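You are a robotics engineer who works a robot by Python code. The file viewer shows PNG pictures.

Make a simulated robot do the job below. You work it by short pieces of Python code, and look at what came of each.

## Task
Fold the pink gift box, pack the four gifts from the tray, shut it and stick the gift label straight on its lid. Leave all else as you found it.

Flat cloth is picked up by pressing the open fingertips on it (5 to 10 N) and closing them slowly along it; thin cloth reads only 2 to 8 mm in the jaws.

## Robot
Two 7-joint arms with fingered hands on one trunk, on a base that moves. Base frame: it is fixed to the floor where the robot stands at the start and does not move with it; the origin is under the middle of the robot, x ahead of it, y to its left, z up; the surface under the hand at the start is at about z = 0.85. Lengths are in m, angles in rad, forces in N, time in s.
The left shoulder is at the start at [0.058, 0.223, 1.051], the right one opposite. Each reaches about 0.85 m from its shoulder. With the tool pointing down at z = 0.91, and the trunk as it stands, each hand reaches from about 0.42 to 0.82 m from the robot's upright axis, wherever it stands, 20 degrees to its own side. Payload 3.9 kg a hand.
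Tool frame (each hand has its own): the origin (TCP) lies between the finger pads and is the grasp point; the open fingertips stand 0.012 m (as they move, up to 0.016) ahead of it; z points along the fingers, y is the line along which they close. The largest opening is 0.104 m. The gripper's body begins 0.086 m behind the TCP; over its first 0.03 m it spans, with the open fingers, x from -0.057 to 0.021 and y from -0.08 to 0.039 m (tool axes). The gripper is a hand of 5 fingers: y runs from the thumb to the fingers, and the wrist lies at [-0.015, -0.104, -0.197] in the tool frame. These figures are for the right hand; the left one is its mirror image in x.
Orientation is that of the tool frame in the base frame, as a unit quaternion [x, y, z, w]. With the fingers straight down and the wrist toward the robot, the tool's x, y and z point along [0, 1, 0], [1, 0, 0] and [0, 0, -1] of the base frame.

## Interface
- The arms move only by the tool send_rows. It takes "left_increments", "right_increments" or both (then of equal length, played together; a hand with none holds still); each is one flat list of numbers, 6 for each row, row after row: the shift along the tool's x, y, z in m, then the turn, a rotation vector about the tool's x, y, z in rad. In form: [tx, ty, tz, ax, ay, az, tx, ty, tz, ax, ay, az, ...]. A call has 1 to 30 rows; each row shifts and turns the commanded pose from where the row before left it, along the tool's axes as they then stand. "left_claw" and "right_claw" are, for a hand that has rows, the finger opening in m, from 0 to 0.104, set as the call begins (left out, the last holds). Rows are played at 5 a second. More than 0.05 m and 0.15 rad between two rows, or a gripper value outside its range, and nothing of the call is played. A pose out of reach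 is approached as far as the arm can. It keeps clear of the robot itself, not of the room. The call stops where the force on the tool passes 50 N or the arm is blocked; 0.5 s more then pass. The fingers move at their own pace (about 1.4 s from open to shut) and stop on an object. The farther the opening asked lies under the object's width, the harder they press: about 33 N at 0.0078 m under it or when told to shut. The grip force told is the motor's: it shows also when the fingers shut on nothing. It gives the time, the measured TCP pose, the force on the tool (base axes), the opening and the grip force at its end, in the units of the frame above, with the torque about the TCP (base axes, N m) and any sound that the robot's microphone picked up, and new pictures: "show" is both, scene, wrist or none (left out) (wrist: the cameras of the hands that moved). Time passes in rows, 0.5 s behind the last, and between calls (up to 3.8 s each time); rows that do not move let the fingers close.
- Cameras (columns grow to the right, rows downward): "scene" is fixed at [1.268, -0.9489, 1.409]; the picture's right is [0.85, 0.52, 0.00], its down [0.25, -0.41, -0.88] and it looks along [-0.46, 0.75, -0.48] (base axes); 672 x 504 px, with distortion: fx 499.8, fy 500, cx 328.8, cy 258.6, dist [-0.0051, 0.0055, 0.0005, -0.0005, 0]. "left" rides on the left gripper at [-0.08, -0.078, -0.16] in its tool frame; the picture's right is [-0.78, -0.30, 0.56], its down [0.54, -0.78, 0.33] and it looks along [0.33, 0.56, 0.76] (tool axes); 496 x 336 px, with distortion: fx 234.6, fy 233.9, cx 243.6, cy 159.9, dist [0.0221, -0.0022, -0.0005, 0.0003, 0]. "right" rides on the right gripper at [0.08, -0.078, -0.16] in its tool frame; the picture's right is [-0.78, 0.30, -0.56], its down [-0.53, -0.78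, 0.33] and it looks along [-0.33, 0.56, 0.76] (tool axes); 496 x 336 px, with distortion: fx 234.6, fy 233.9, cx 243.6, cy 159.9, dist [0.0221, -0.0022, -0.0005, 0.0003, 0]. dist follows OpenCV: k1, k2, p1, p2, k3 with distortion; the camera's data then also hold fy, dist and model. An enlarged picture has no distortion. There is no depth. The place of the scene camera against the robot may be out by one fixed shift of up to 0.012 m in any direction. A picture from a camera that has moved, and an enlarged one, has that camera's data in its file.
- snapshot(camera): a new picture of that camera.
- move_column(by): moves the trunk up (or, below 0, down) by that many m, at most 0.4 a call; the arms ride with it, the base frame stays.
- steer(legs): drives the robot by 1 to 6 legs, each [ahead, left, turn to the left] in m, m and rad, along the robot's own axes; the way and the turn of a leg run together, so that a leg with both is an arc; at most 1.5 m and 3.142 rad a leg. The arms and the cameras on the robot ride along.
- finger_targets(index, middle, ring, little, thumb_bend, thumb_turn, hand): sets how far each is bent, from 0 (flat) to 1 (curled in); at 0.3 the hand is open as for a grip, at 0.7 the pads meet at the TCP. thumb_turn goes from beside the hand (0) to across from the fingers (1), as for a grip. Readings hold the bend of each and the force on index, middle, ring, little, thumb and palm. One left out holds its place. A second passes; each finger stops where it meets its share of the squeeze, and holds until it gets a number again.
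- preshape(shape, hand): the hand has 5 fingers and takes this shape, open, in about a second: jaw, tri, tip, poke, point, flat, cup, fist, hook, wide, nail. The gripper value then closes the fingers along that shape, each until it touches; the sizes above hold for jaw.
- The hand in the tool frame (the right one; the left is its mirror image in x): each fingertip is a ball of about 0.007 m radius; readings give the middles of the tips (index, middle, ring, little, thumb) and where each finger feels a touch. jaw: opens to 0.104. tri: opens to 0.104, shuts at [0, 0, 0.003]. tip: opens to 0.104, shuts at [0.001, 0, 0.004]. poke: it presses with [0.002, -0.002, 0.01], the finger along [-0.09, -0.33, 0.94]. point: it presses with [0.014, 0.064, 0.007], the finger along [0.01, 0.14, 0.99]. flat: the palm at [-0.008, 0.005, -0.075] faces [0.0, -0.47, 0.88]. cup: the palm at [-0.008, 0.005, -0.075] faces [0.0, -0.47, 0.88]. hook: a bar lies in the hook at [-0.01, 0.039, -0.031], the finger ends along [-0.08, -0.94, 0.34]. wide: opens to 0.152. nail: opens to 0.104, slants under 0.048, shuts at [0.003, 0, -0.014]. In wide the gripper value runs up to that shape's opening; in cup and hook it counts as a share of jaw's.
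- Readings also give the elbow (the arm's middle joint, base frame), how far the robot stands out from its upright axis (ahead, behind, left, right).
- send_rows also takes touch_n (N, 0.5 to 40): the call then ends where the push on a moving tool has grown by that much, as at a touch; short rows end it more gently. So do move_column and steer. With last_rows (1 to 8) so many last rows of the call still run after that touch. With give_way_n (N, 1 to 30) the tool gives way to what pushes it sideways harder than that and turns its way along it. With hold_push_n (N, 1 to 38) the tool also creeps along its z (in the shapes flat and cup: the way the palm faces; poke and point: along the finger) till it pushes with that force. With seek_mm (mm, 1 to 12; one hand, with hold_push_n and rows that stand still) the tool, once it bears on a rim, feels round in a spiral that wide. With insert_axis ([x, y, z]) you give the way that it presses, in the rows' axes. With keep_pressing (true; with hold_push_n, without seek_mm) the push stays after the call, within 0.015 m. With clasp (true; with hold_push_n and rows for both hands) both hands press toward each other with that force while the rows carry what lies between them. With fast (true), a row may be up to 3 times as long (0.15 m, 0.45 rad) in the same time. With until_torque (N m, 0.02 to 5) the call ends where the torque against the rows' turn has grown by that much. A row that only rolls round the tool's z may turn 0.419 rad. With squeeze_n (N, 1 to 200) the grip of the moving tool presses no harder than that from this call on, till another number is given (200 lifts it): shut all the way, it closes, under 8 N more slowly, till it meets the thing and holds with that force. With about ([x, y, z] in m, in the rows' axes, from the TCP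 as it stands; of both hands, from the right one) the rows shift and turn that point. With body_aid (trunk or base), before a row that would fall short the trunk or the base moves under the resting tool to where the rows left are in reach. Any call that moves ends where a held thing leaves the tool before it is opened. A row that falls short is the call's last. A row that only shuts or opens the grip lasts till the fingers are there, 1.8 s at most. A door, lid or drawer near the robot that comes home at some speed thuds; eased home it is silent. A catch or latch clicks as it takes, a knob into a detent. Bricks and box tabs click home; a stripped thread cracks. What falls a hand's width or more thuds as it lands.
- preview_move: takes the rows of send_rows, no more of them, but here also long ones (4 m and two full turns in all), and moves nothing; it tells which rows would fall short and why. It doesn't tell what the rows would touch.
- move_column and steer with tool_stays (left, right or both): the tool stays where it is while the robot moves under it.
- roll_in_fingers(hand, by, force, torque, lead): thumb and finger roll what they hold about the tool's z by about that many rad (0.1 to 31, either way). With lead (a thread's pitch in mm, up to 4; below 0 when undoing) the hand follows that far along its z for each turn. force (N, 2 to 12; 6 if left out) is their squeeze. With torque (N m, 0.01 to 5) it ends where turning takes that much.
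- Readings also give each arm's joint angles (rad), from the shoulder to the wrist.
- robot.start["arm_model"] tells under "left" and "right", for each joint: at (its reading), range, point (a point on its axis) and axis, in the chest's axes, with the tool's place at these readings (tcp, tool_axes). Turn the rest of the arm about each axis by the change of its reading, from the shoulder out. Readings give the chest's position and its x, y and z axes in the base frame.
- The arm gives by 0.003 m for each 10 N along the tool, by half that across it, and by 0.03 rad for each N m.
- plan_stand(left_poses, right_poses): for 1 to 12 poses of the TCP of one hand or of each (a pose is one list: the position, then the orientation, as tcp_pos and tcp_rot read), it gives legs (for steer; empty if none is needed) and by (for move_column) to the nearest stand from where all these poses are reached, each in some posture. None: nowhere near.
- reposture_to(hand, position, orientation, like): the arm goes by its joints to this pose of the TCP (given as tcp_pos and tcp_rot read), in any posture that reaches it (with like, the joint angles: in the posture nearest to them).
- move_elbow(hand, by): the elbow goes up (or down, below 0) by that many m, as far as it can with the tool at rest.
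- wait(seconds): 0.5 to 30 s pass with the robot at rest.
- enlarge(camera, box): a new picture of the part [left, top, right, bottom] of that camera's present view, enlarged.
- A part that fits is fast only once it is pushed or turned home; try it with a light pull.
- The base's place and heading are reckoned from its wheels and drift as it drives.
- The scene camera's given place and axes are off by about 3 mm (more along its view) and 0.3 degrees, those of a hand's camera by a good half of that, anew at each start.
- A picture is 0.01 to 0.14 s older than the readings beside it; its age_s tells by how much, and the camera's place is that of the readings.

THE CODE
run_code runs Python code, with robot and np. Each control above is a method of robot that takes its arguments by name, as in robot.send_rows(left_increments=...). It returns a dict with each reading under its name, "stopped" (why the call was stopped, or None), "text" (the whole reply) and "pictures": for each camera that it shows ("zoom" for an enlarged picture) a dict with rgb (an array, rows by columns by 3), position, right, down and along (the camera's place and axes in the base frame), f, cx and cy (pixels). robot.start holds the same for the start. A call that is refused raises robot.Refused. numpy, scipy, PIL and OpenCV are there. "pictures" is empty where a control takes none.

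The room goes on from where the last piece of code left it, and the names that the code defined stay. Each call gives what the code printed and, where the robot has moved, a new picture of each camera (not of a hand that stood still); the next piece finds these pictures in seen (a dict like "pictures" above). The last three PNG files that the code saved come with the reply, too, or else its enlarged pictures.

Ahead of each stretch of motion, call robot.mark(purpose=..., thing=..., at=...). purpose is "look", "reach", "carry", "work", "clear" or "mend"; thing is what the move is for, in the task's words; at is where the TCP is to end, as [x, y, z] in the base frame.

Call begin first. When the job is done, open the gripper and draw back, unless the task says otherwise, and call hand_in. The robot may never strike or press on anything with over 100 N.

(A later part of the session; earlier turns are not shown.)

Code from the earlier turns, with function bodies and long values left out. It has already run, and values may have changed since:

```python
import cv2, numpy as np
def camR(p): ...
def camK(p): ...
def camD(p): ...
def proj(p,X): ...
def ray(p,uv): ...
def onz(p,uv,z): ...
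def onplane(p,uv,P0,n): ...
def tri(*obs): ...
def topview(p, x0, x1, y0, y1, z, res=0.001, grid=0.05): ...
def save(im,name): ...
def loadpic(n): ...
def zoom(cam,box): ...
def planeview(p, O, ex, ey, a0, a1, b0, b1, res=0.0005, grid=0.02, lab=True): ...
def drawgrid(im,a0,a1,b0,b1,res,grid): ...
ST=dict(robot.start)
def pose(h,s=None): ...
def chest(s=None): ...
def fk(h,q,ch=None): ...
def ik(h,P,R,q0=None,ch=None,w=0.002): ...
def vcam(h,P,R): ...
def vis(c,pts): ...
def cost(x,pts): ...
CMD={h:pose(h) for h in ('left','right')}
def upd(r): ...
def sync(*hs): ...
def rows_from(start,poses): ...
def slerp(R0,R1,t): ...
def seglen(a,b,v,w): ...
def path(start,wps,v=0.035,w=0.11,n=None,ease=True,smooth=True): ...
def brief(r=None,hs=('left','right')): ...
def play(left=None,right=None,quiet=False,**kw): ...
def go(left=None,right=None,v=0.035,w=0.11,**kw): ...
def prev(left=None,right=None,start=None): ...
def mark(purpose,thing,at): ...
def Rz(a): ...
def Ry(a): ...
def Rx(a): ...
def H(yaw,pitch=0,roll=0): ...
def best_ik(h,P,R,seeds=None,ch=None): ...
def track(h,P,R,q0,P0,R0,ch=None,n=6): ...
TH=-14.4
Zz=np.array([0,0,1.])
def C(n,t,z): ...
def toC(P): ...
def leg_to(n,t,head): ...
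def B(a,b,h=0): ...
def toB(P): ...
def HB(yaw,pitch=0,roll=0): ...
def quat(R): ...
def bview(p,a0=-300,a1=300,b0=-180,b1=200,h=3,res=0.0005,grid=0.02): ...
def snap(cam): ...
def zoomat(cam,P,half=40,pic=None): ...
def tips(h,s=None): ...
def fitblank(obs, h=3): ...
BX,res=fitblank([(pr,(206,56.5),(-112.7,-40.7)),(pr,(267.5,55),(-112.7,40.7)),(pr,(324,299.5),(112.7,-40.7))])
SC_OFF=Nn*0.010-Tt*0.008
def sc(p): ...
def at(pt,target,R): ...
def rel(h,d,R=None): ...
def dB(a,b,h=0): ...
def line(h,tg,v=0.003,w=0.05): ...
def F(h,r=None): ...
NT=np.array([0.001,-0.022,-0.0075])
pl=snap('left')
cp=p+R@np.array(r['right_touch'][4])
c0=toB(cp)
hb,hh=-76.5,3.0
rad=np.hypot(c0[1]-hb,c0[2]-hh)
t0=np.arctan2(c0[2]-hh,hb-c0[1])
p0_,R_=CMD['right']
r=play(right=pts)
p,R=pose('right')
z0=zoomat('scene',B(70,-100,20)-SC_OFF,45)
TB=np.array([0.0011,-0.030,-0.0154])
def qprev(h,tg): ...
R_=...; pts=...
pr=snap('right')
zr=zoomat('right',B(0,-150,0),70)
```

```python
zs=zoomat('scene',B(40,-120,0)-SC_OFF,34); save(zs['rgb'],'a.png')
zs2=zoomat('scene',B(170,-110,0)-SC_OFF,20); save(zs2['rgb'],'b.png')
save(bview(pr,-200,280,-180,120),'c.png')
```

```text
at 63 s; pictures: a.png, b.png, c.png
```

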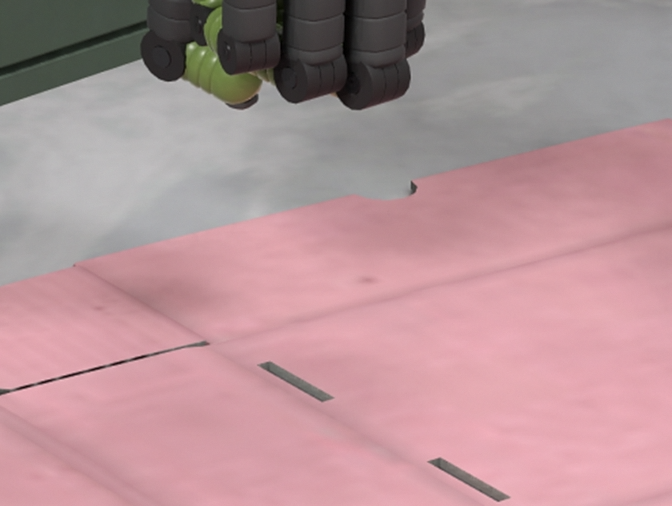

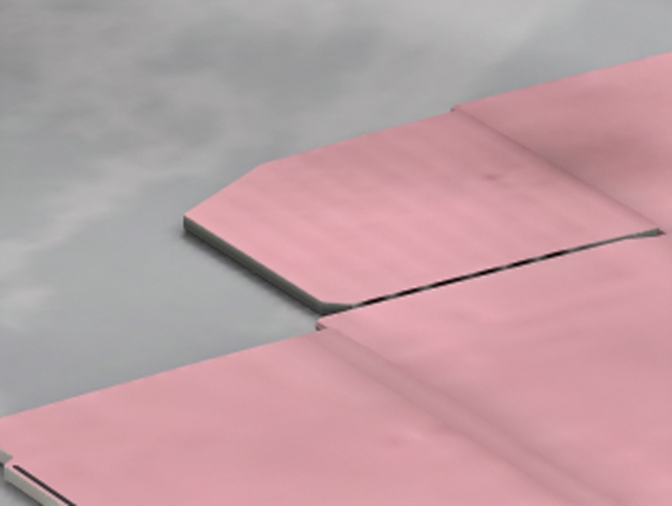

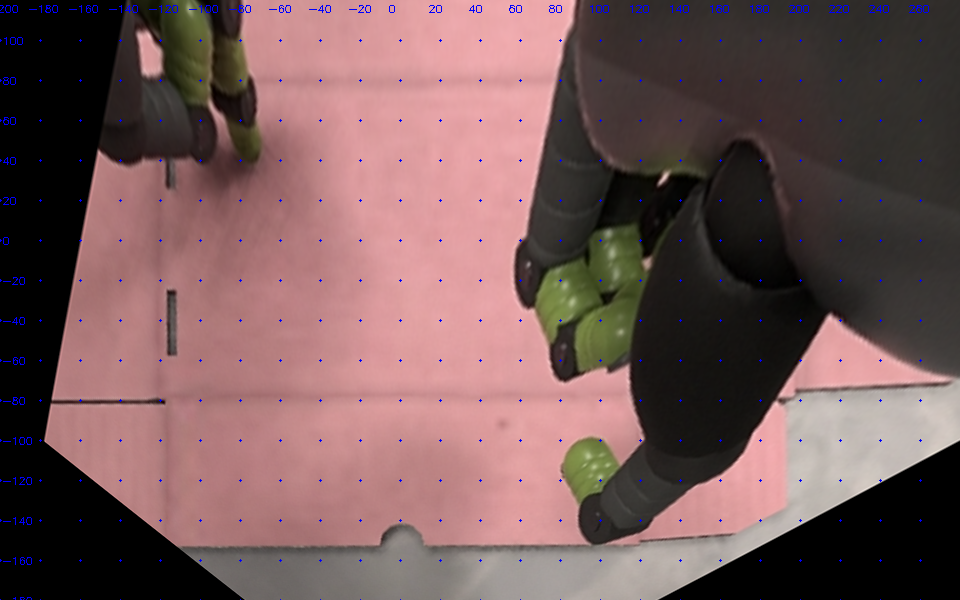

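```python
PK=np.array([-0.0005,0.0050,0.0045])
sync('left'); pL,RL=CMD['left']; tipL=pL+RL@PK; print(toC(BX['O']),BX['th'],toB(tipL))
dv=C(0.49,0.53,0)-BX['O']*[1,1,0]; print(toC(dv))
w1=at(PK,tipL,HB(-35,27)); w2=at(PK,tipL+dv,HB(-65,27))
pa=path(CMD['left'],[w1],w=0.08,ease=False); pb=path(w1,[w2],v=0.018,w=0.06)
prev(left=pa+pb)
# the right hand first draws back over the counter's edge
Rr_=H(TH+30,20)
mark('carry','pink gift box',w2[0])
r=play(left=pa+pb,hold_push_n=8)
print(r.get('left_touch'),r['left_fingertips'][0])
pr=snap('right'); pl=snap('left')
BX['O']=BX['O']+dv
save(np.vstack([bview(pr,-200,280,-180,120),bview(pl,-200,280,-120,180)]),'b.png')
```

```text
[0.6517 0.4663 0.85  ] -25.849095156230717 [-71.6423  37.7519   8.3411]
[-0.1617  0.0637  0.    ]
preview: every row is in reach
left fingertips at the last pose, as now bent (base frame): [[0.668, 0.445, 0.85], [0.68, 0.472, 0.892], [0.697, 0.478, 0.898], [0.709, 0.482, 0.904], [0.665, 0.469, 0.887]]
t 66.1 stopped: None
  left [0.6737 0.4447 0.8595] err [0. 0. 0.] rot 0.0 F [2.2, -3.5, 14.2] T [-0.12, -0.02, 0.02] w 0.0 ff [13.5, 0.1, 0.0, 0.0, 0.0, 0.1] q [1.082, 0.838, -0.845, 1.716, 1.918, -0.958, -0.812]
  text: ["left joints allow a turn about the tool's z of: [2.443, -3.316]"]
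[[-0.0035, 0.004, 0.0092], None, None, None, None] [-0.0017, 0.0028, 0.0035]
at 66 s; pictures: scene, left, b.png
```

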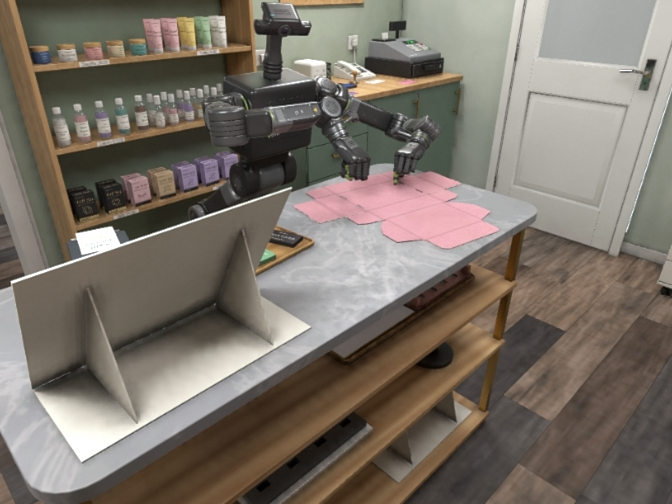

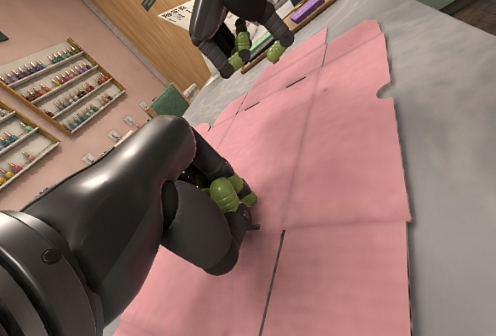

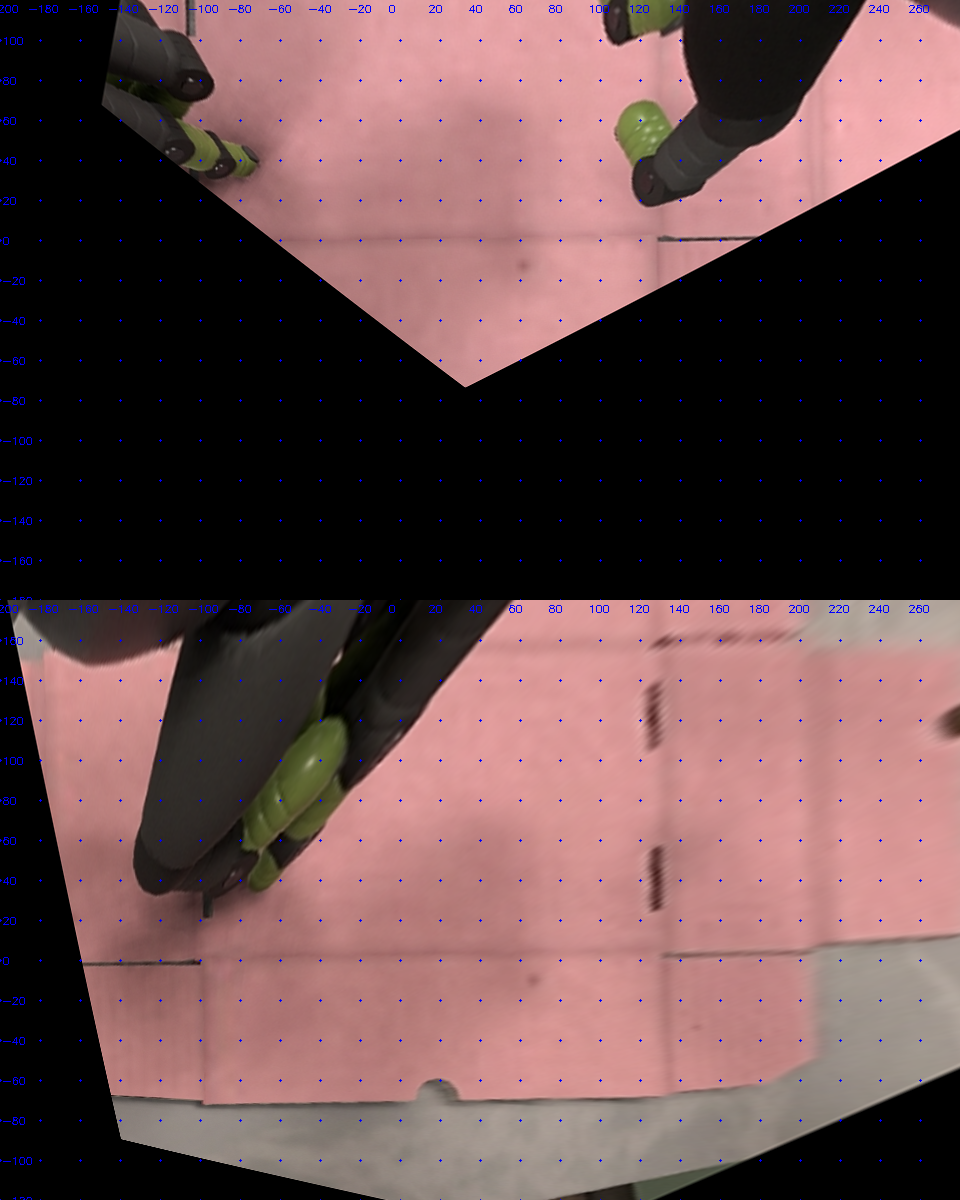

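```python
BX['O']=B(14.5,79,0); BX['th']+=0.7; print(toC(BX['O']),BX['th'])
FT=np.array([0.0107,0.0984,-0.0137])
sync(); pL,RL=CMD['left']
Rf=HB(-70,3); hv=at(FT,B(-40,42,55),Rf)
mark('mend','pink gift box floor (hold down)',at(FT,B(-40,42,9),Rf)[0])
wr=[(pose('right')[0]+dB(20,-75,10),HB(30,12))]
r=go(left=[(pL+Zz*0.03,RL),hv],right=wr)
if not r['stopped']:
    r=upd(robot.preshape(shape='flat',hand='left')); sync(); print(r['left_fingertips'],toB(tips('left')))
    save(zoomat('scene',pose('left')[0]-SC_OFF,60)['rgb'],'a.png')
```

```text
[0.5645 0.5001 0.85  ] -25.149095156230718
t 68.8 stopped: None
  left [0.7232 0.4613 0.8777] err [-1.1  0.8 -8.5] rot 0.012 F [-0.2, 0.2, -0.3] T [0.03, -0.01, 0.0] w 0.0 ff [0.0, 0.0, 0.0, 0.1, 0.0, 0.0] q [1.442, 0.656, -1.03, 1.421, 1.742, -1.37, -0.742]
  right [0.546  0.2976 0.9028] err [ 0.8 -0.1 -0.3] rot 0.011 F [0.5, -0.9, 0.5] T [0.06, 0.0, -0.02] w 0.0245 ff [0.0, 0.0, 0.0, 0.0, 0.0, 0.0] q [1.88, 0.742, -1.623, 2.421, 0.829, -1.374, 1.456]
  text: ["left joints allow a turn about the tool's z of: [1.92, -3.84]", "right joints allow a turn about the tool's z of: [1.571, -4.189]"]
[[-0.011, 0.0911, -0.0184], [0.0105, 0.0996, -0.0132], [0.0317, 0.0906, -0.0157], [0.0562, 0.0682, -0.0291], [-0.0445, 0.0546, -0.0451]] [[-39.4171  16.1314  49.7424]
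 [-38.4376  39.2997  44.8625]
 [-54.1341  56.2112  46.9392]
 [-83.988   71.5945  59.3354]
 [-63.5755 -28.0099  74.9476]]
at 70 s; pictures: scene, right, left, a.png
```

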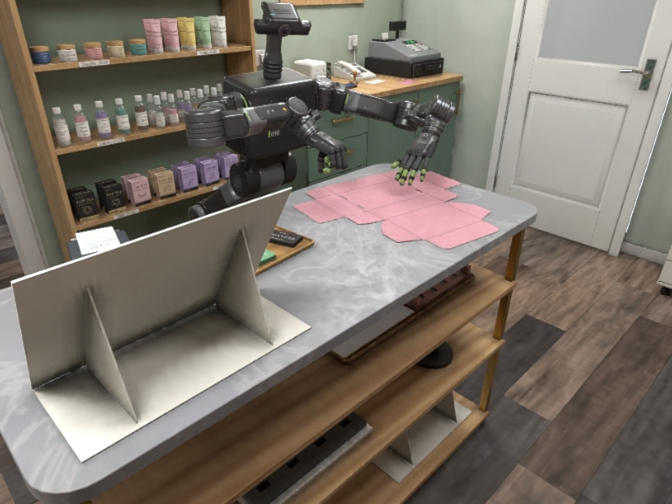

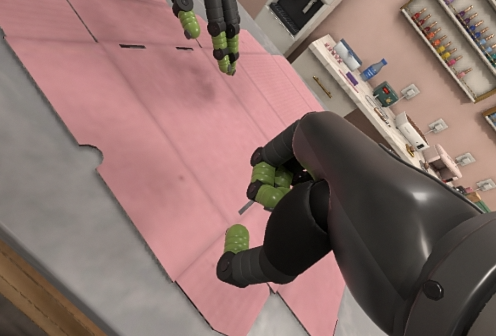

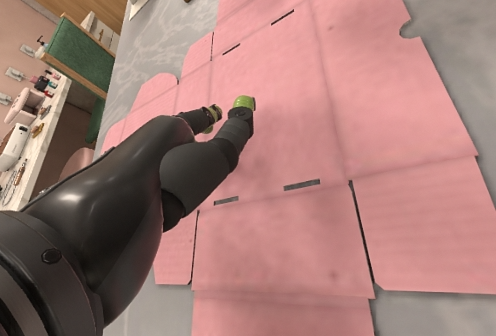

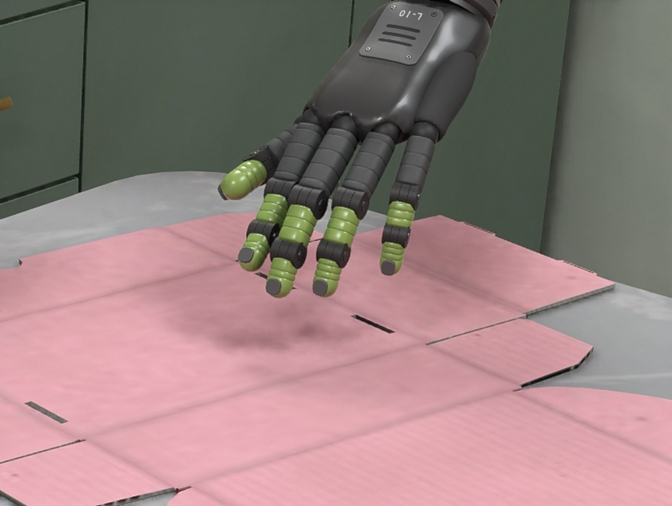

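```python
pr=snap('right'); pl=snap('left')
print('table edge',toC(onz(pr,[(5,240),(50,283),(95,325)],0.848)))
b1,res=fitblank([(pr,(132,46.5),(-112.7,-40.7)),(pr,(244.5,209),(112.7,-40.7)),(pl,(301.5,185),(-112.7,-40.7)),(pl,(226,201.5),(-112.7,40.7)),(pl,(283,15),(112.7,-40.7)),(pl,(231,50),(112.7,40.7))]); print(b1,toC(b1['O']),res)
BX=b1
FT=np.array([0.0105,0.0996,-0.0132]); Rf=HB(-76,3)
mark('carry','pink gift box',at(FT,B(-35,45,9)+C(0.49,0.53,0.85)-BX['O'],Rf)[0])
go(left=[at(FT,B(-35,45,17),Rf)],v=0.02,quiet=True)
r=play(left=line('left',rel('left',dB(0,0,-15))),touch_n=4); print(toB(tips('left')))
p0_=CMD['left'][0]; dv=C(0.49,0.53,0.85)-BX['O']
pts=[(p0_+dB(0,0,-4),Rf),(p0_+dB(0,0,-8),Rf),(p0_+dB(0,0,-8),Rf)]
pts+=path(pts[-1],[(pts[-1][0]+dv,Rf)],v=0.014)
r=play(left=pts); print(F('left'),r.get('left_touch'))
BX['O']=BX['O']+dv
pr=snap('right'); pl=snap('left')
save(np.vstack([bview(pr,-200,280,-180,120),bview(pl,-200,280,-180,120)]),'b.png')
```

```text
table edge [[0.3513 0.5102 0.848 ]
 [0.3505 0.4744 0.848 ]
 [0.3502 0.4373 0.848 ]]
{'O': array([0.6714, 0.3444, 0.85  ]), 'th': -25.314408573666523} [0.5646 0.5006 0.85  ] [[ 2.0171  4.6076]
 [-2.7858  2.2477]
 [-0.5923 -2.4303]
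 [-0.4357 -0.7014]
 [-0.5708 -4.3174]
 [ 2.3674  0.5938]]
t 73.3 stopped: None
  left [0.7337 0.4564 0.8351] err [-2.4  0.6  1.5] rot 0.003 F [-0.2, 0.5, 1.2] T [-0.11, 0.01, 0.01] w 0.0 ff [0.3, 0.6, 0.0, 0.0, 0.0, 0.1] q [1.386, 0.588, -1.033, 1.278, 1.754, -1.382, -0.949]
  text: ["left joints allow a turn about the tool's z of: [1.222, -4.014]"]
[[-35.3663  19.4399  10.4191]
 [-28.0168  44.7565  10.0495]
 [-41.7218  62.5893  13.6239]
 [-71.172   77.9684  21.9675]
 [-65.75   -18.5331  35.0072]]
t 76.0 stopped: None
  left [0.6731 0.5019 0.83  ] err [ 2.  -0.9  4.4] rot 0.022 F [2.1, -2.7, 6.0] T [-0.58, 0.07, 0.19] w 0.0 ff [0.0, 6.0, 0.1, 0.0, 0.1, 0.0] q [1.272, 0.829, -0.998, 1.641, 1.794, -1.304, -0.84]
  text: ["left joints allow a turn about the tool's z of: [2.269, -3.491]"]
[1.5 3.1 6. ] [None, [0.0111, 0.106, -0.0157], None, None, None]
at 76 s; pictures: scene, left, b.png
```

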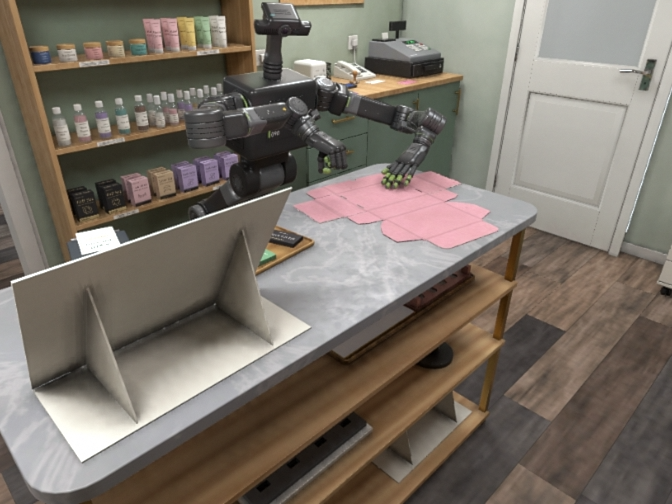

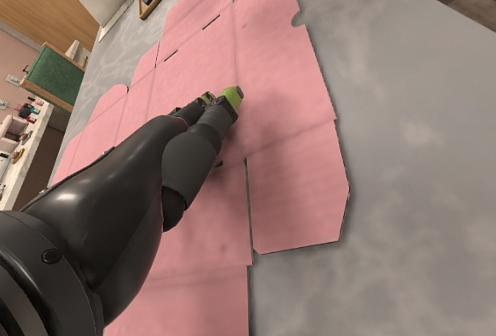

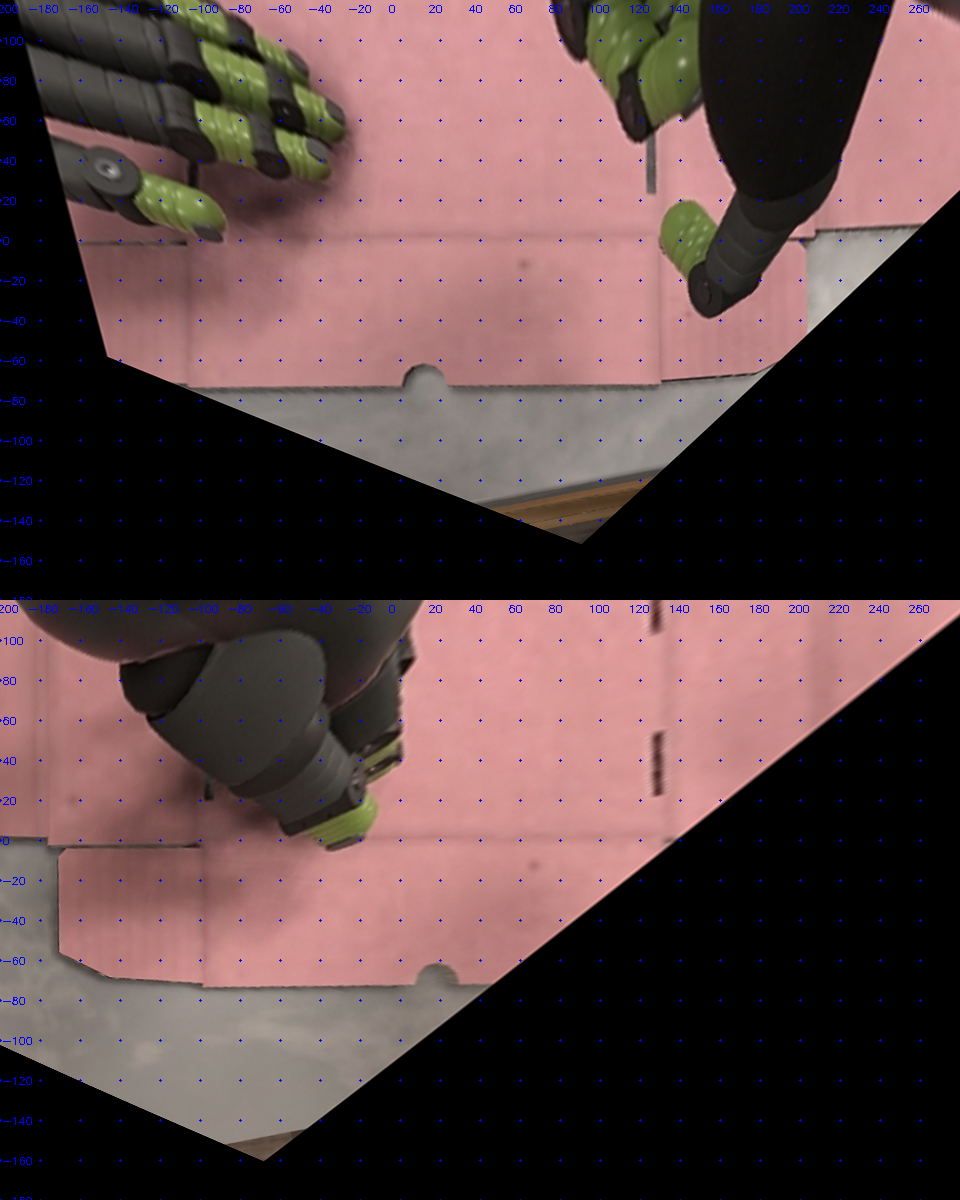

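```python
BX=dict(b1); print(ST['left_fingertips'],toB(tips('left')))
mark('mend','pink gift box',CMD['left'][0]+dv)
p0_=CMD['left'][0]
pts=[(p0_+dB(0,0,-5),Rf),(p0_+dB(0,0,-10),Rf),(p0_+dB(0,0,-14),Rf),(p0_+dB(0,0,-14),Rf)]
pts+=path(pts[-1],[(pts[-1][0]+dv*0.3,Rf)],v=0.008,ease=False)
r=play(left=pts); print(F('left'),r.get('left_touch'),toB(tips('left')))
pr=snap('right')
save(bview(pr,-200,280,-220,80),'b.png')
```

```text
[[-0.012, 0.0987, -0.0266], [0.0111, 0.1068, -0.0194], [0.0328, 0.0976, -0.0236], [0.0546, 0.073, -0.0331], [-0.0413, 0.0563, -0.0469]] [[-31.824   25.5243  13.562 ]
 [-29.3063  50.0724   7.0727]
 [-43.9212  68.6838  10.7048]
 [-73.7935  83.4233  18.5176]
 [-66.8013 -13.894   30.6243]]
t 78.2 stopped: None
  left [0.6552 0.5126 0.8232] err [ 3.6 -4.3 11.6] rot 0.062 F [5.5, -4.9, 17.9] T [-1.62, 0.3, 0.62] w 0.0959 ff [2.4, 12.6, 2.2, 0.1, 0.0, 0.0] q [1.203, 0.904, -0.969, 1.731, 1.815, -1.243, -0.845]
  text: ["left joints allow a turn about the tool's z of: [2.443, -3.316]"]
[ 2.1  7.1 17.9] [[-0.012, 0.095, -0.0199], [0.0128, 0.1087, -0.0171], [0.0336, 0.0966, -0.0186], None, None] [[-37.9333   5.0628   7.3688]
 [-32.4566  32.051    7.6071]
 [-47.7418  48.4081   7.6964]
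 [-77.6058  62.2659  14.5353]
 [-70.2682 -34.7521  25.482 ]]
at 78 s; pictures: scene, left, b.png
```

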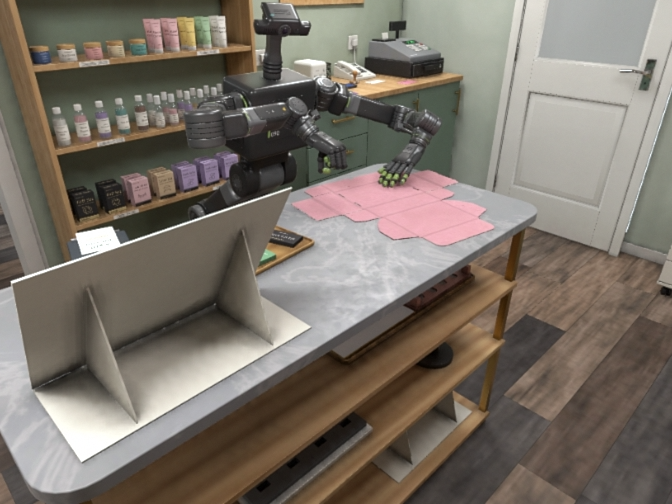

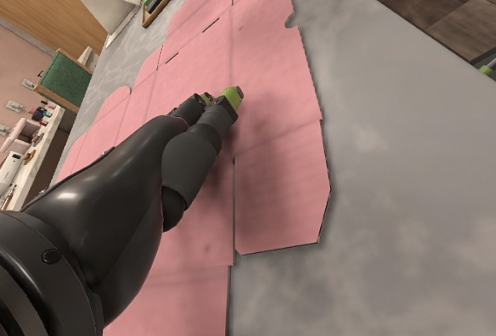

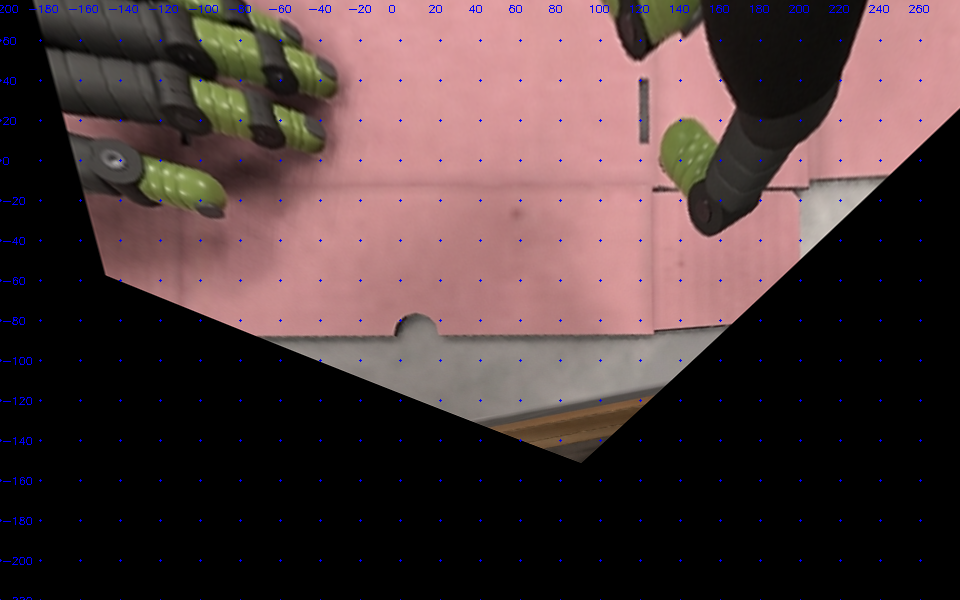

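```python
BX={'O':b1['O'].copy(),'th':b1['th']}
p0_=CMD['left'][0]; d_=dB(-9,-67,0)
mark('carry','pink gift box',p0_+d_)
r=play(left=path(CMD['left'],[(p0_+d_,Rf)],v=0.010)); print(F('left'),toB(tips('left')))
pr=snap('right'); pl=snap('left')
save(np.vstack([bview(pr,-200,280,-180,120),bview(pl,-200,280,-180,120)]),'b.png')
save(bview(sc(snap('scene')),-320,320,-200,400,res=0.0007),'c.png')
```

```text
t 80.5 stopped: None
  left [0.5981 0.5487 0.8246] err [ 3.2 -5.  13. ] rot 0.073 F [6.1, -2.7, 18.7] T [-1.88, 0.25, 0.57] w 0.0959 ff [0.0, 18.4, 0.7, 0.1, 0.0, 0.1] q [1.122, 1.11, -0.956, 1.97, 1.876, -1.15, -0.819]
  text: ["left joints allow a turn about the tool's z of: [2.793, -3.142]"]
[-0.2  6.7 18.7] [[ -46.253   -63.3484   11.8596]
 [ -41.0655  -35.9164    7.703 ]
 [ -56.8884  -19.58     10.5703]
 [ -86.4963   -4.715    16.6591]
 [ -78.8762 -101.7386   27.3604]]
at 81 s; pictures: scene, left, b.png, c.png
```

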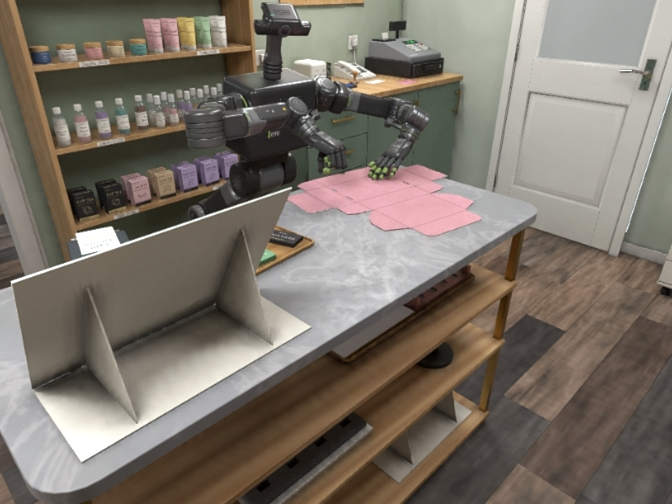

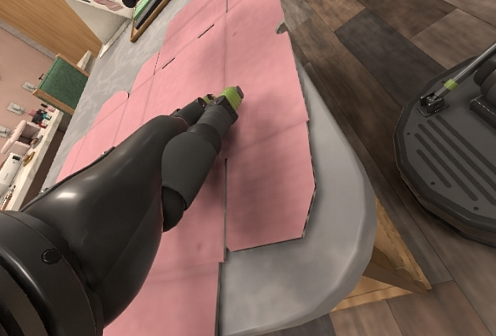

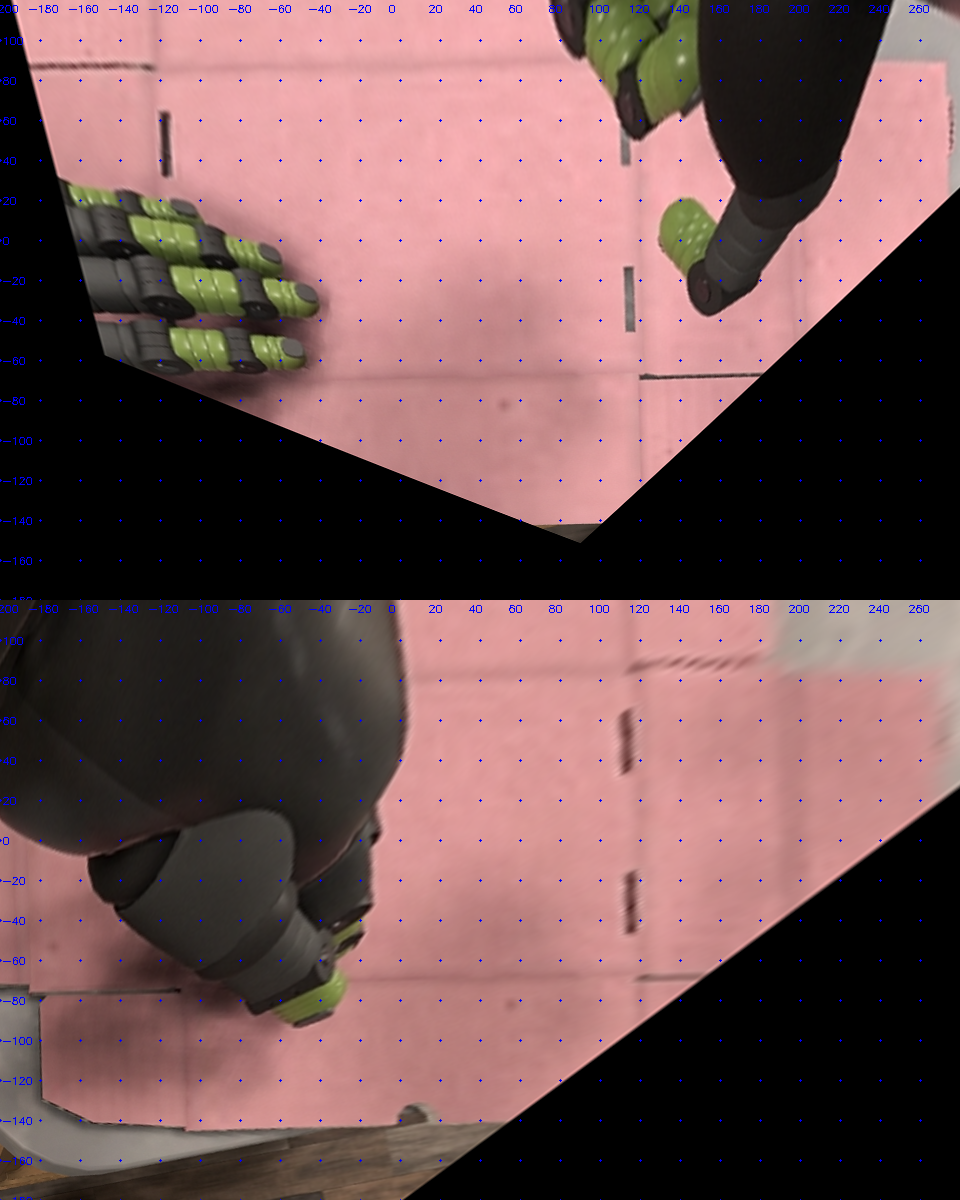

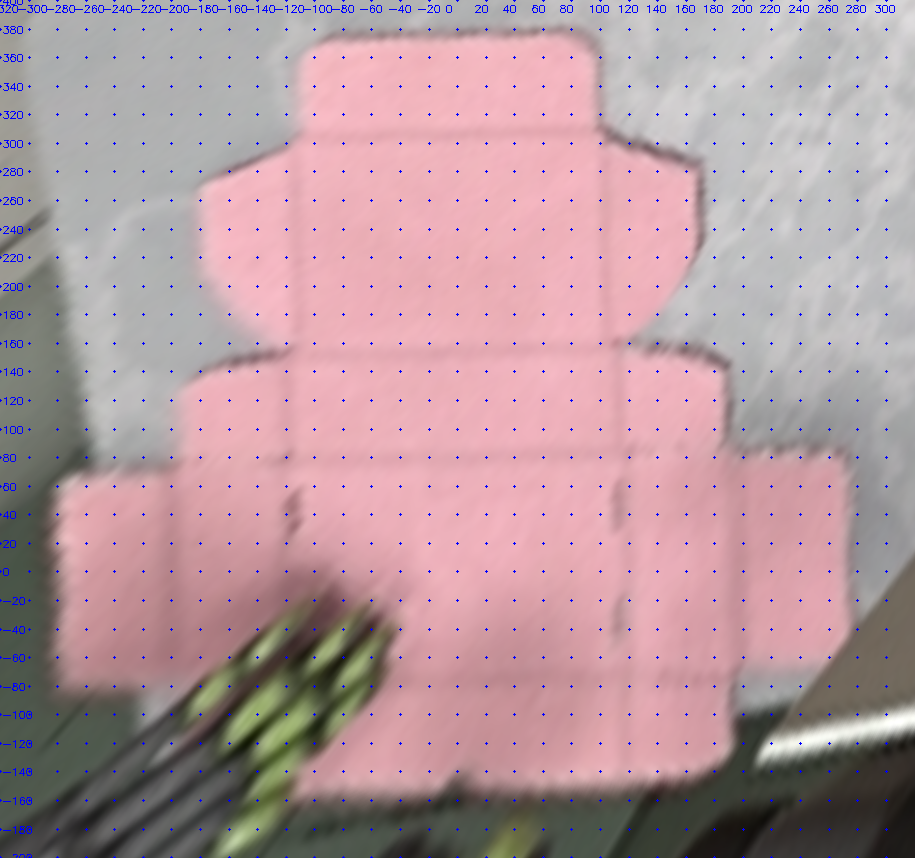

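```python
BX={'O':B(0,8.5,0),'th':BX['th']+1.3}
mark('reach','pink gift box front wall',B(95,-120,-15))
r=upd(robot.move_column(by=0.08,tool_stays='right')); sync(); brief(r); print(r['chest position'],r['chest axes'],r['trunk travel left (down, up)'],toC(r['chest position']))
pr=snap('right'); pl=snap('left')
save(np.vstack([bview(pr,-200,280,-180,120),bview(pl,-200,280,-180,120)]),'b.png')
for yaw,pitch in ((20,22),(35,22),(50,24)):
    R_=HB(yaw,pitch); tg=at(TB,B(95,-143,-14),R_)
    q,ep,er_,pts=track('right',tg[0],R_,np.array(ST['right_joint angles']),*pose('right'))
    print(yaw,pitch,toC(B(95,-143,-14)),q.round(2),round(ep*1000),toC(pts[3]).round(2),qprev('right',tg))
```

```text
t 82.5 stopped: None
  left [0.5946 0.5542 0.8926] err [0. 0. 0.] rot 0.0 F [-0.1, 0.6, 0.0] T [-0.02, 0.0, -0.02] w 0.0959 ff [0.1, 0.0, 0.0, 0.1, 0.1, 0.0] q [0.841, 0.908, -0.681, 1.854, 1.689, -1.408, -0.82]
  right [0.5449 0.2973 0.9022] err [0. 0. 0.] rot 0.0 F [0.4, 0.5, -0.6] T [0.01, 0.02, 0.0] w 0.0245 ff [0.0, 0.1, 0.0, 0.0, 0.0, 0.0] q [1.623, 0.721, -1.812, 2.302, 0.531, -1.236, 1.504]
[0.1342, 0.4693, 1.1423] [[0.9685, -0.24, -0.0669], [0.2405, 0.9706, -0.0005], [0.065, -0.0156, 0.9978]] [-0.257, 0.135] [0.0133 0.4879 1.1423]
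20 22 [0.3415 0.4586 0.836 ] [ 0.92  0.51 -1.65  2.38 -0.22 -1.72  1.49] 0 [0.28 0.12 0.95] every row is in reach
35 22 [0.3415 0.4586 0.836 ] [ 1.03  0.64 -1.73  2.4  -0.15 -1.4   1.44] 0 [0.28 0.09 0.98] every row is in reach
50 24 [0.3415 0.4586 0.836 ] [ 1.04  0.77 -1.71  2.39 -0.12 -1.03  1.3 ] 0 [0.26 0.05 1.  ] every row is in reach
at 82 s; pictures: scene, left, b.png
```

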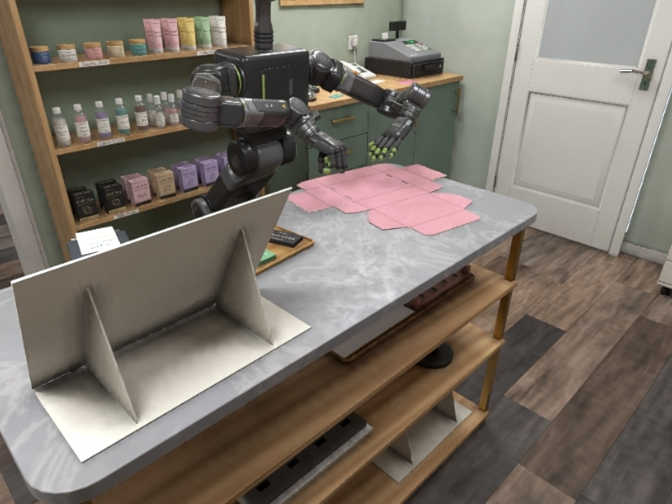

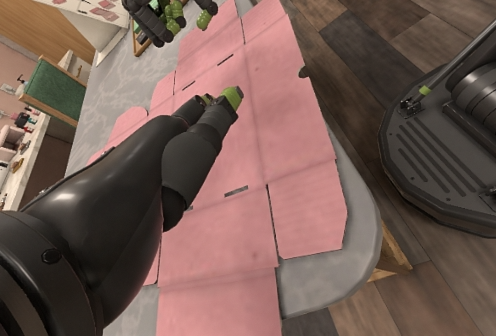

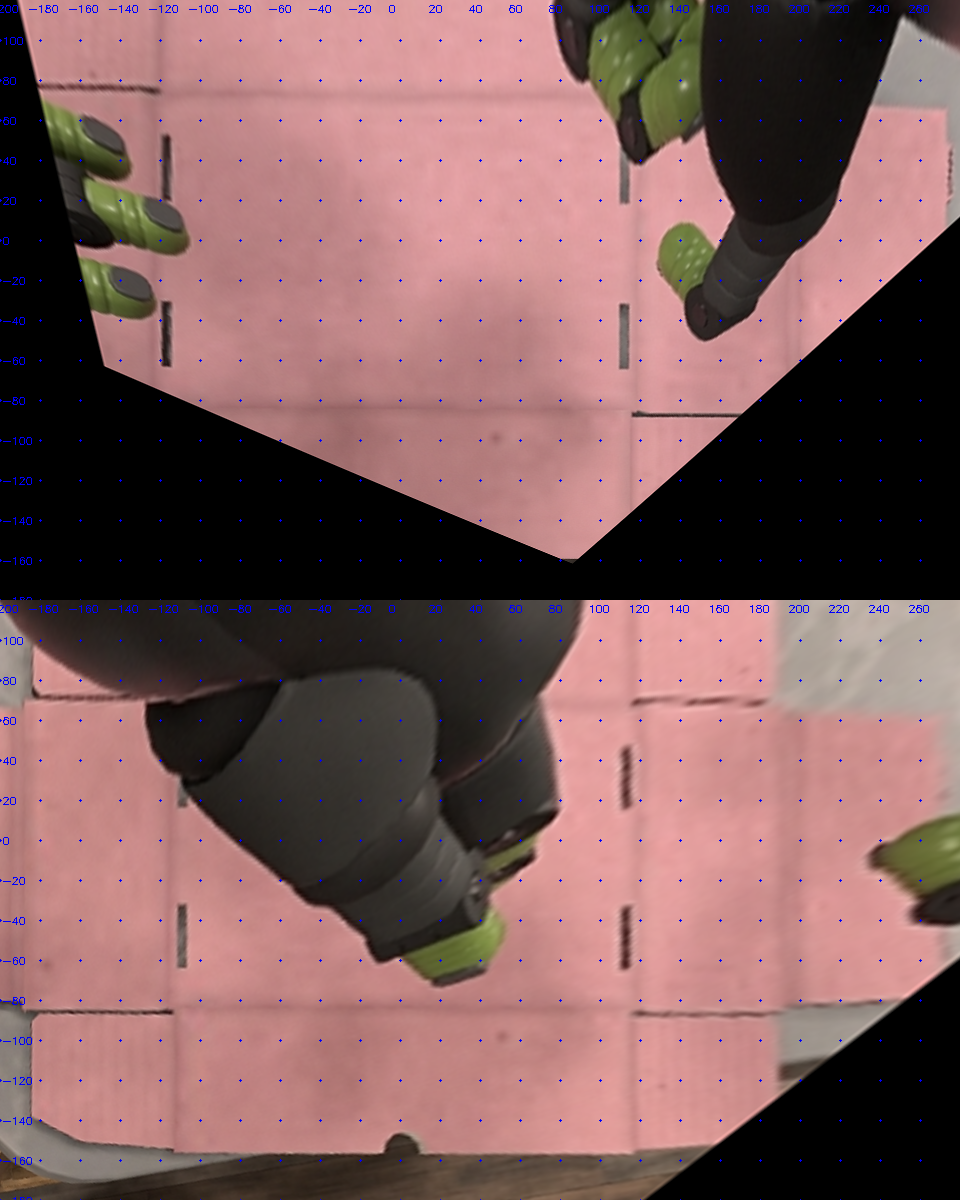

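```python
BX={'O':B(-0.5,-7.5,0),'th':BX['th']-0.3}
Rs=HB(30,26); Rf=HB(-78,3); FT=np.array([0.0105,0.104,-0.017])
mark('reach','pink gift box front wall',at(TB,B(92,-140,-12),Rs)[0])
wr=[at(TB,B(100,-150,48),HB(30,20)),at(TB,B(100,-180,15),Rs),at(TB,B(98,-176,-12),Rs),at(TB,B(92,-141,-12),Rs)]
wl=[at(FT,B(-32,45,45),Rf),at(FT,B(-30,50,12),Rf)]
n=14
pl_,pr_=path(CMD['left'],wl,n=n),path(CMD['right'],wr,n=n)
prev(left=pl_,right=pr_)
r=play(left=pl_,right=pr_)
print(toB(tips('left')),toB(tips('right')[4]))
if not r['stopped']:
    p0_=CMD['left'][0]
    r=play(left=[(p0_+dB(0,0,-k),Rf) for k in (6,12,17,21,21)]); print(F('left'),toB(tips('left')))
save(zoomat('right',B(92,-150,0),70)['rgb'],'a.png')
```

```text
preview: right hand would fall short: row 6, 7, 8, 9 (row 6: joint 4 at its end (1 is at the shoulder); short by 0.005 m and 0.0 rad; another posture of the arm reaches the last pose; with body_aid the robot looks for a place from which the rows are in reach)
left fingertips at the last pose, as now bent (base frame): [[0.646, 0.411, 0.869], [0.666, 0.396, 0.864], [0.69, 0.4, 0.869], [0.715, 0.42, 0.877], [0.626, 0.456, 0.889]]
right fingertips at the last pose, as now bent (base frame): [[0.441, 0.367, 0.878], [0.451, 0.355, 0.878], [0.446, 0.339, 0.884], [0.443, 0.327, 0.89], [0.441, 0.365, 0.838]]
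t 84.9 stopped: None
  left [0.6539 0.5187 0.8857] err [-23.2  17.7  46.1] rot 0.011 F [0.3, -0.4, -0.4] T [0.03, 0.01, -0.05] w 0.0959 ff [0.0, 0.0, 0.0, 0.0, 0.0, 0.0] q [0.974, 0.721, -0.744, 1.583, 1.623, -1.459, -0.899]
  right [0.4827 0.3509 0.8975] err [  8.  -16.9  60.2] rot 0.137 F [0.4, 0.4, -0.1] T [-0.01, 0.02, -0.01] w 0.0245 ff [0.0, 0.1, 0.0, 0.1, 0.0, 0.1] q [1.497, 0.557, -1.857, 2.51, 0.248, -1.571, 1.707]
  text: ['right hand out of reach, approached as far as the arm can: row 6 (row 6: joint 4 at its end (1 is at the shoulder); short by 0.008 m and 0.017 rad)', "left joints allow a turn about the tool's z of: [2.269, -3.491]", "right joints allow a turn about the tool's z of: [1.047, -1.396]"]
[[-39.7761  -1.5605  64.6186]
 [-35.4209  24.1837  59.5957]
 [-49.0832  42.979   63.9293]
 [-77.1813  58.4664  72.0163]
 [-73.6651 -38.4323  85.5972]] [ 103.7553 -126.1203   52.6837]
t 86.2 stopped: None
  left [0.6535 0.5187 0.8649] err [-23.6  17.7  46.3] rot 0.011 F [0.2, 0.2, 0.6] T [-0.02, 0.0, -0.01] w 0.0959 ff [0.2, 0.0, 0.0, 0.0, 0.1, 0.1] q [0.937, 0.719, -0.75, 1.567, 1.606, -1.429, -0.934]
  text: ["left joints allow a turn about the tool's z of: [2.269, -3.491]"]
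[-0.3  0.1  0.6] [[-39.6114  -1.925   43.8186]
 [-35.2562  23.8192  38.7957]
 [-48.9185  42.6144  43.1293]
 [-77.0166  58.1019  51.2163]
 [-73.5004 -38.7968  64.7972]]
at 86 s; pictures: scene, right, left, a.png
```

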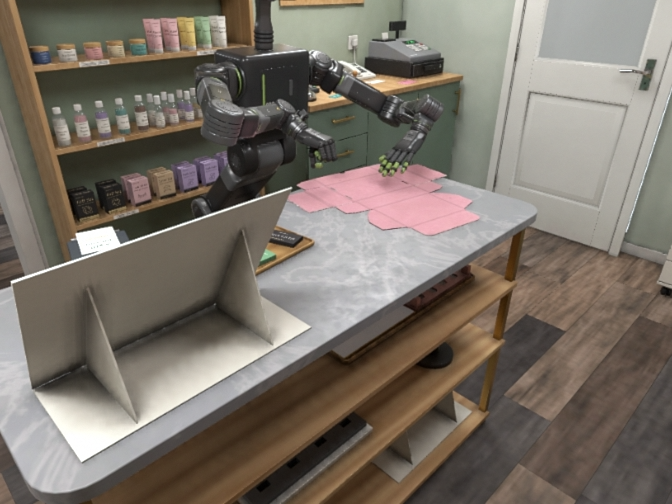

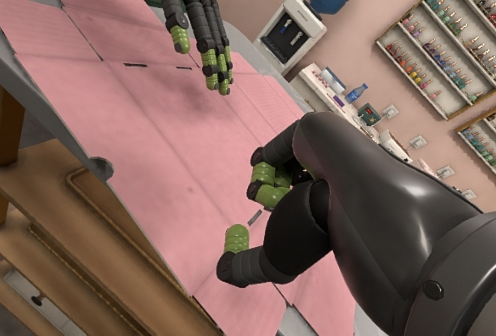

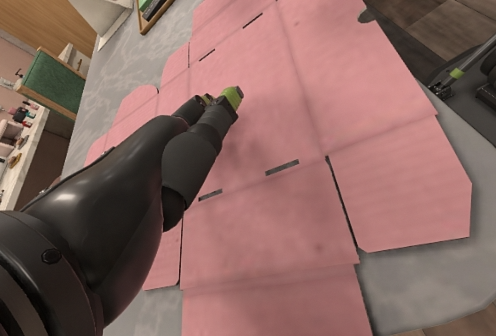

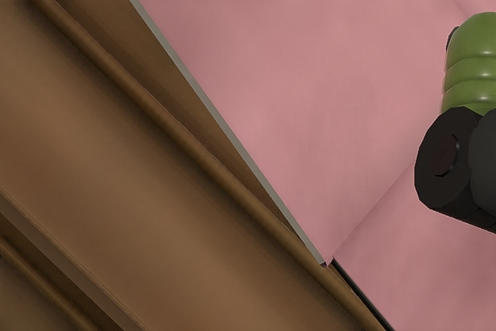

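```python
sync()
class Short(Exception): pass
def check(P):
    n=max(len(p) for p in P.values())
    if n>30:
        idx=np.unique(np.round(np.linspace(0,n-1,30)).astype(int))
    else: idx=np.arange(n)
    a={h+'_increments':rows_from(CMD[h],[(list(P[h])+[P[h][-1]]*n)[i] for i in idx]) for h in P}
    t=robot.preview_move(**a)['text']
    return None if t.startswith('every row is in reach') else ' | '.join(l for l in t.split('\n') if 'fingertips at' not in l)[:500]
def play(left=None,right=None,quiet=False,nocheck=False,**kw):
    P={h:p for h,p in (('left',left),('right',right)) if p is not None}
    n=max(len(p) for p in P.values())
    for h in P: P[h]=list(P[h])+[P[h][-1]]*(n-len(P[h]))
    if not nocheck:
        e=check(P)
        if e: raise Short(e)
    nch=int(np.ceil(n/30)); sz=int(np.ceil(n/nch))
    for i in range(0,n,sz):
        a={h+'_increments':rows_from(CMD[h],P[h][i:i+sz]) for h in P}
        r=upd(robot.send_rows(**a,**kw))
        if 'out of reach' in r['text']:
            sync(*P.keys()); brief(r,list(P.keys())); raise Short('fell short in play')
        if r['stopped']:
            sync(); 
            if not kw.get('touch_n'):
                brief(r,list(P.keys())); raise Short('stopped: '+r['stopped'])
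            break
        elif kw.get('hold_push_n') or kw.get('give_way_n'): sync(*P.keys())
        else:
            for h in P: CMD[h]=P[h][min(i+sz,n)-1]
    if not quiet: brief(r,list(P.keys()))
    return r
for yaw in (35,45,55,65):
  for p1 in (8,16):
    Rs=HB(yaw,26)
    wr=[at(TB,B(100,-160,38),HB((30+yaw)/2,p1)),at(TB,B(98,-171,12),HB(yaw,(p1+26)/2)),at(TB,B(96,-168,-11),HB(yaw,24)),at(TB,B(92,-141,-12),Rs)]
    print(yaw,p1,check({'right':path(CMD['right'],wr,n=12)}))
```

```text
35 8 right hand would fall short: row 6 (row 6: joint 4 at its end (1 is at the shoulder); short by 0.004 m and 0.035 rad; another posture of the arm reaches the last pose; with body_aid the robot looks for a place from which the rows are in reach)
35 16 right hand would fall short: row 2, 3 (row 2: joint 4 at its end (1 is at the shoulder); short by 0.013 m and 0.017 rad; another posture of the arm reaches the last pose; with body_aid the robot looks for a place from which the rows are in reach)
45 8 right hand would fall short: row 7 (row 7: joint 4 at its end (1 is at the shoulder); short by 0.007 m and 0.07 rad; another posture of the arm reaches the last pose; with body_aid the robot looks for a place from which the rows are in reach)
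45 16 right hand would fall short: row 2, 3 (row 2: joint 4 at its end (1 is at the shoulder); short by 0.015 m and 0.035 rad; another posture of the arm reaches the last pose; with body_aid the robot looks for a place from which the rows are in reach)
55 8 None
55 16 right hand would fall short: row 2, 3 (row 2: joint 4 at its end (1 is at the shoulder); short by 0.013 m and 0.052 rad; another posture of the arm reaches the last pose; with body_aid the robot looks for a place from which the rows are in reach)
65 8 None
65 16 right hand would fall short: row 2, 3 (row 2: joint 4 at its end (1 is at the shoulder); short by 0.012 m and 0.07 rad; another posture of the arm reaches the last pose; with body_aid the robot looks for a place from which the rows are in reach)
at 86 s; pictures: scene
```

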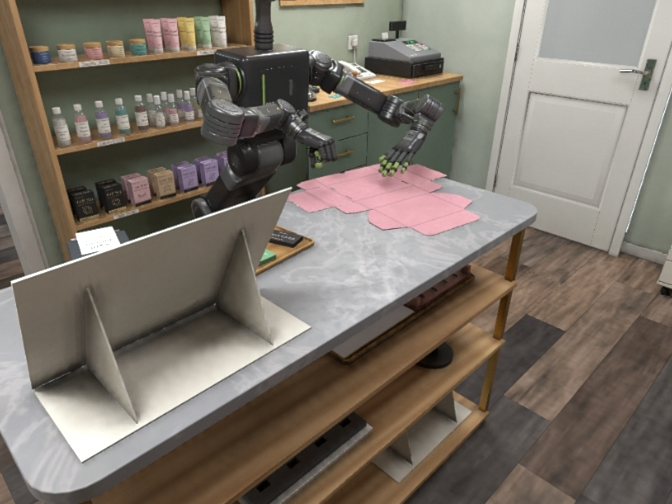

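```python
yaw=55;p1=8; Rs=HB(yaw,26)
wr=[at(TB,B(100,-160,38),HB((30+yaw)/2,p1)),at(TB,B(98,-171,12),HB(yaw,(p1+26)/2)),at(TB,B(96,-168,-11),HB(yaw,24)),at(TB,B(92,-140,-12),Rs)]
pl_=path(CMD['left'],[at(FT,B(-30,50,25),Rf),at(FT,B(-30,50,8),Rf)],n=6)
p0_=pl_[-1][0]; pl_+=[(p0_+dB(0,0,-k),Rf) for k in (5,10,14,17,17,17)]
r=play(left=pl_,right=path(CMD['right'],wr,n=12))
print(F('left'),toB(tips('left')),toB(tips('right')[4]))
save(zoomat('right',B(92,-150,0),70)['rgb'],'a.png')
```

```text
t 87.1 stopped: None
  left [0.6685 0.5086 0.8617] err [0. 0. 0.] rot 0.0 F [-0.3, -0.1, -0.6] T [0.02, 0.02, -0.02] w 0.0959 ff [0.1, 0.0, 0.1, 0.0, 0.1, 0.0] q [0.969, 0.667, -0.763, 1.485, 1.595, -1.436, -0.972]
  right [0.476  0.3546 0.8935] err [0. 0. 0.] rot 0.0 F [0.4, 0.0, -1.1] T [0.02, 0.0, 0.04] w 0.0245 ff [0.0, 0.0, 0.0, 0.1, 0.1, 0.0] q [1.515, 0.555, -1.874, 2.512, 0.271, -1.541, 1.7]
  text: ['right hand out of reach, approached as far as the arm can: row 2 (row 2: joint 4 at its end (1 is at the shoulder); short by 0.01 m and 0.052 rad)', "left joints allow a turn about the tool's z of: [2.269, -2.269]", "right joints allow a turn about the tool's z of: [0.524, -1.396]"]
Traceback (most recent call last):
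  File "code47", line 6, in <module>
    r=play(left=pl_,right=path(CMD['right'],wr,n=12))
  File "code46", line 24, in play
    sync(*P.keys()); brief(r,list(P.keys())); raise Short('fell short in play')
                                              ^^^^^^^^^^^^^^^^^^^^^^^^^^^^^^^^^
Short: fell short in play
at 87 s; pictures: scene, right, left
```

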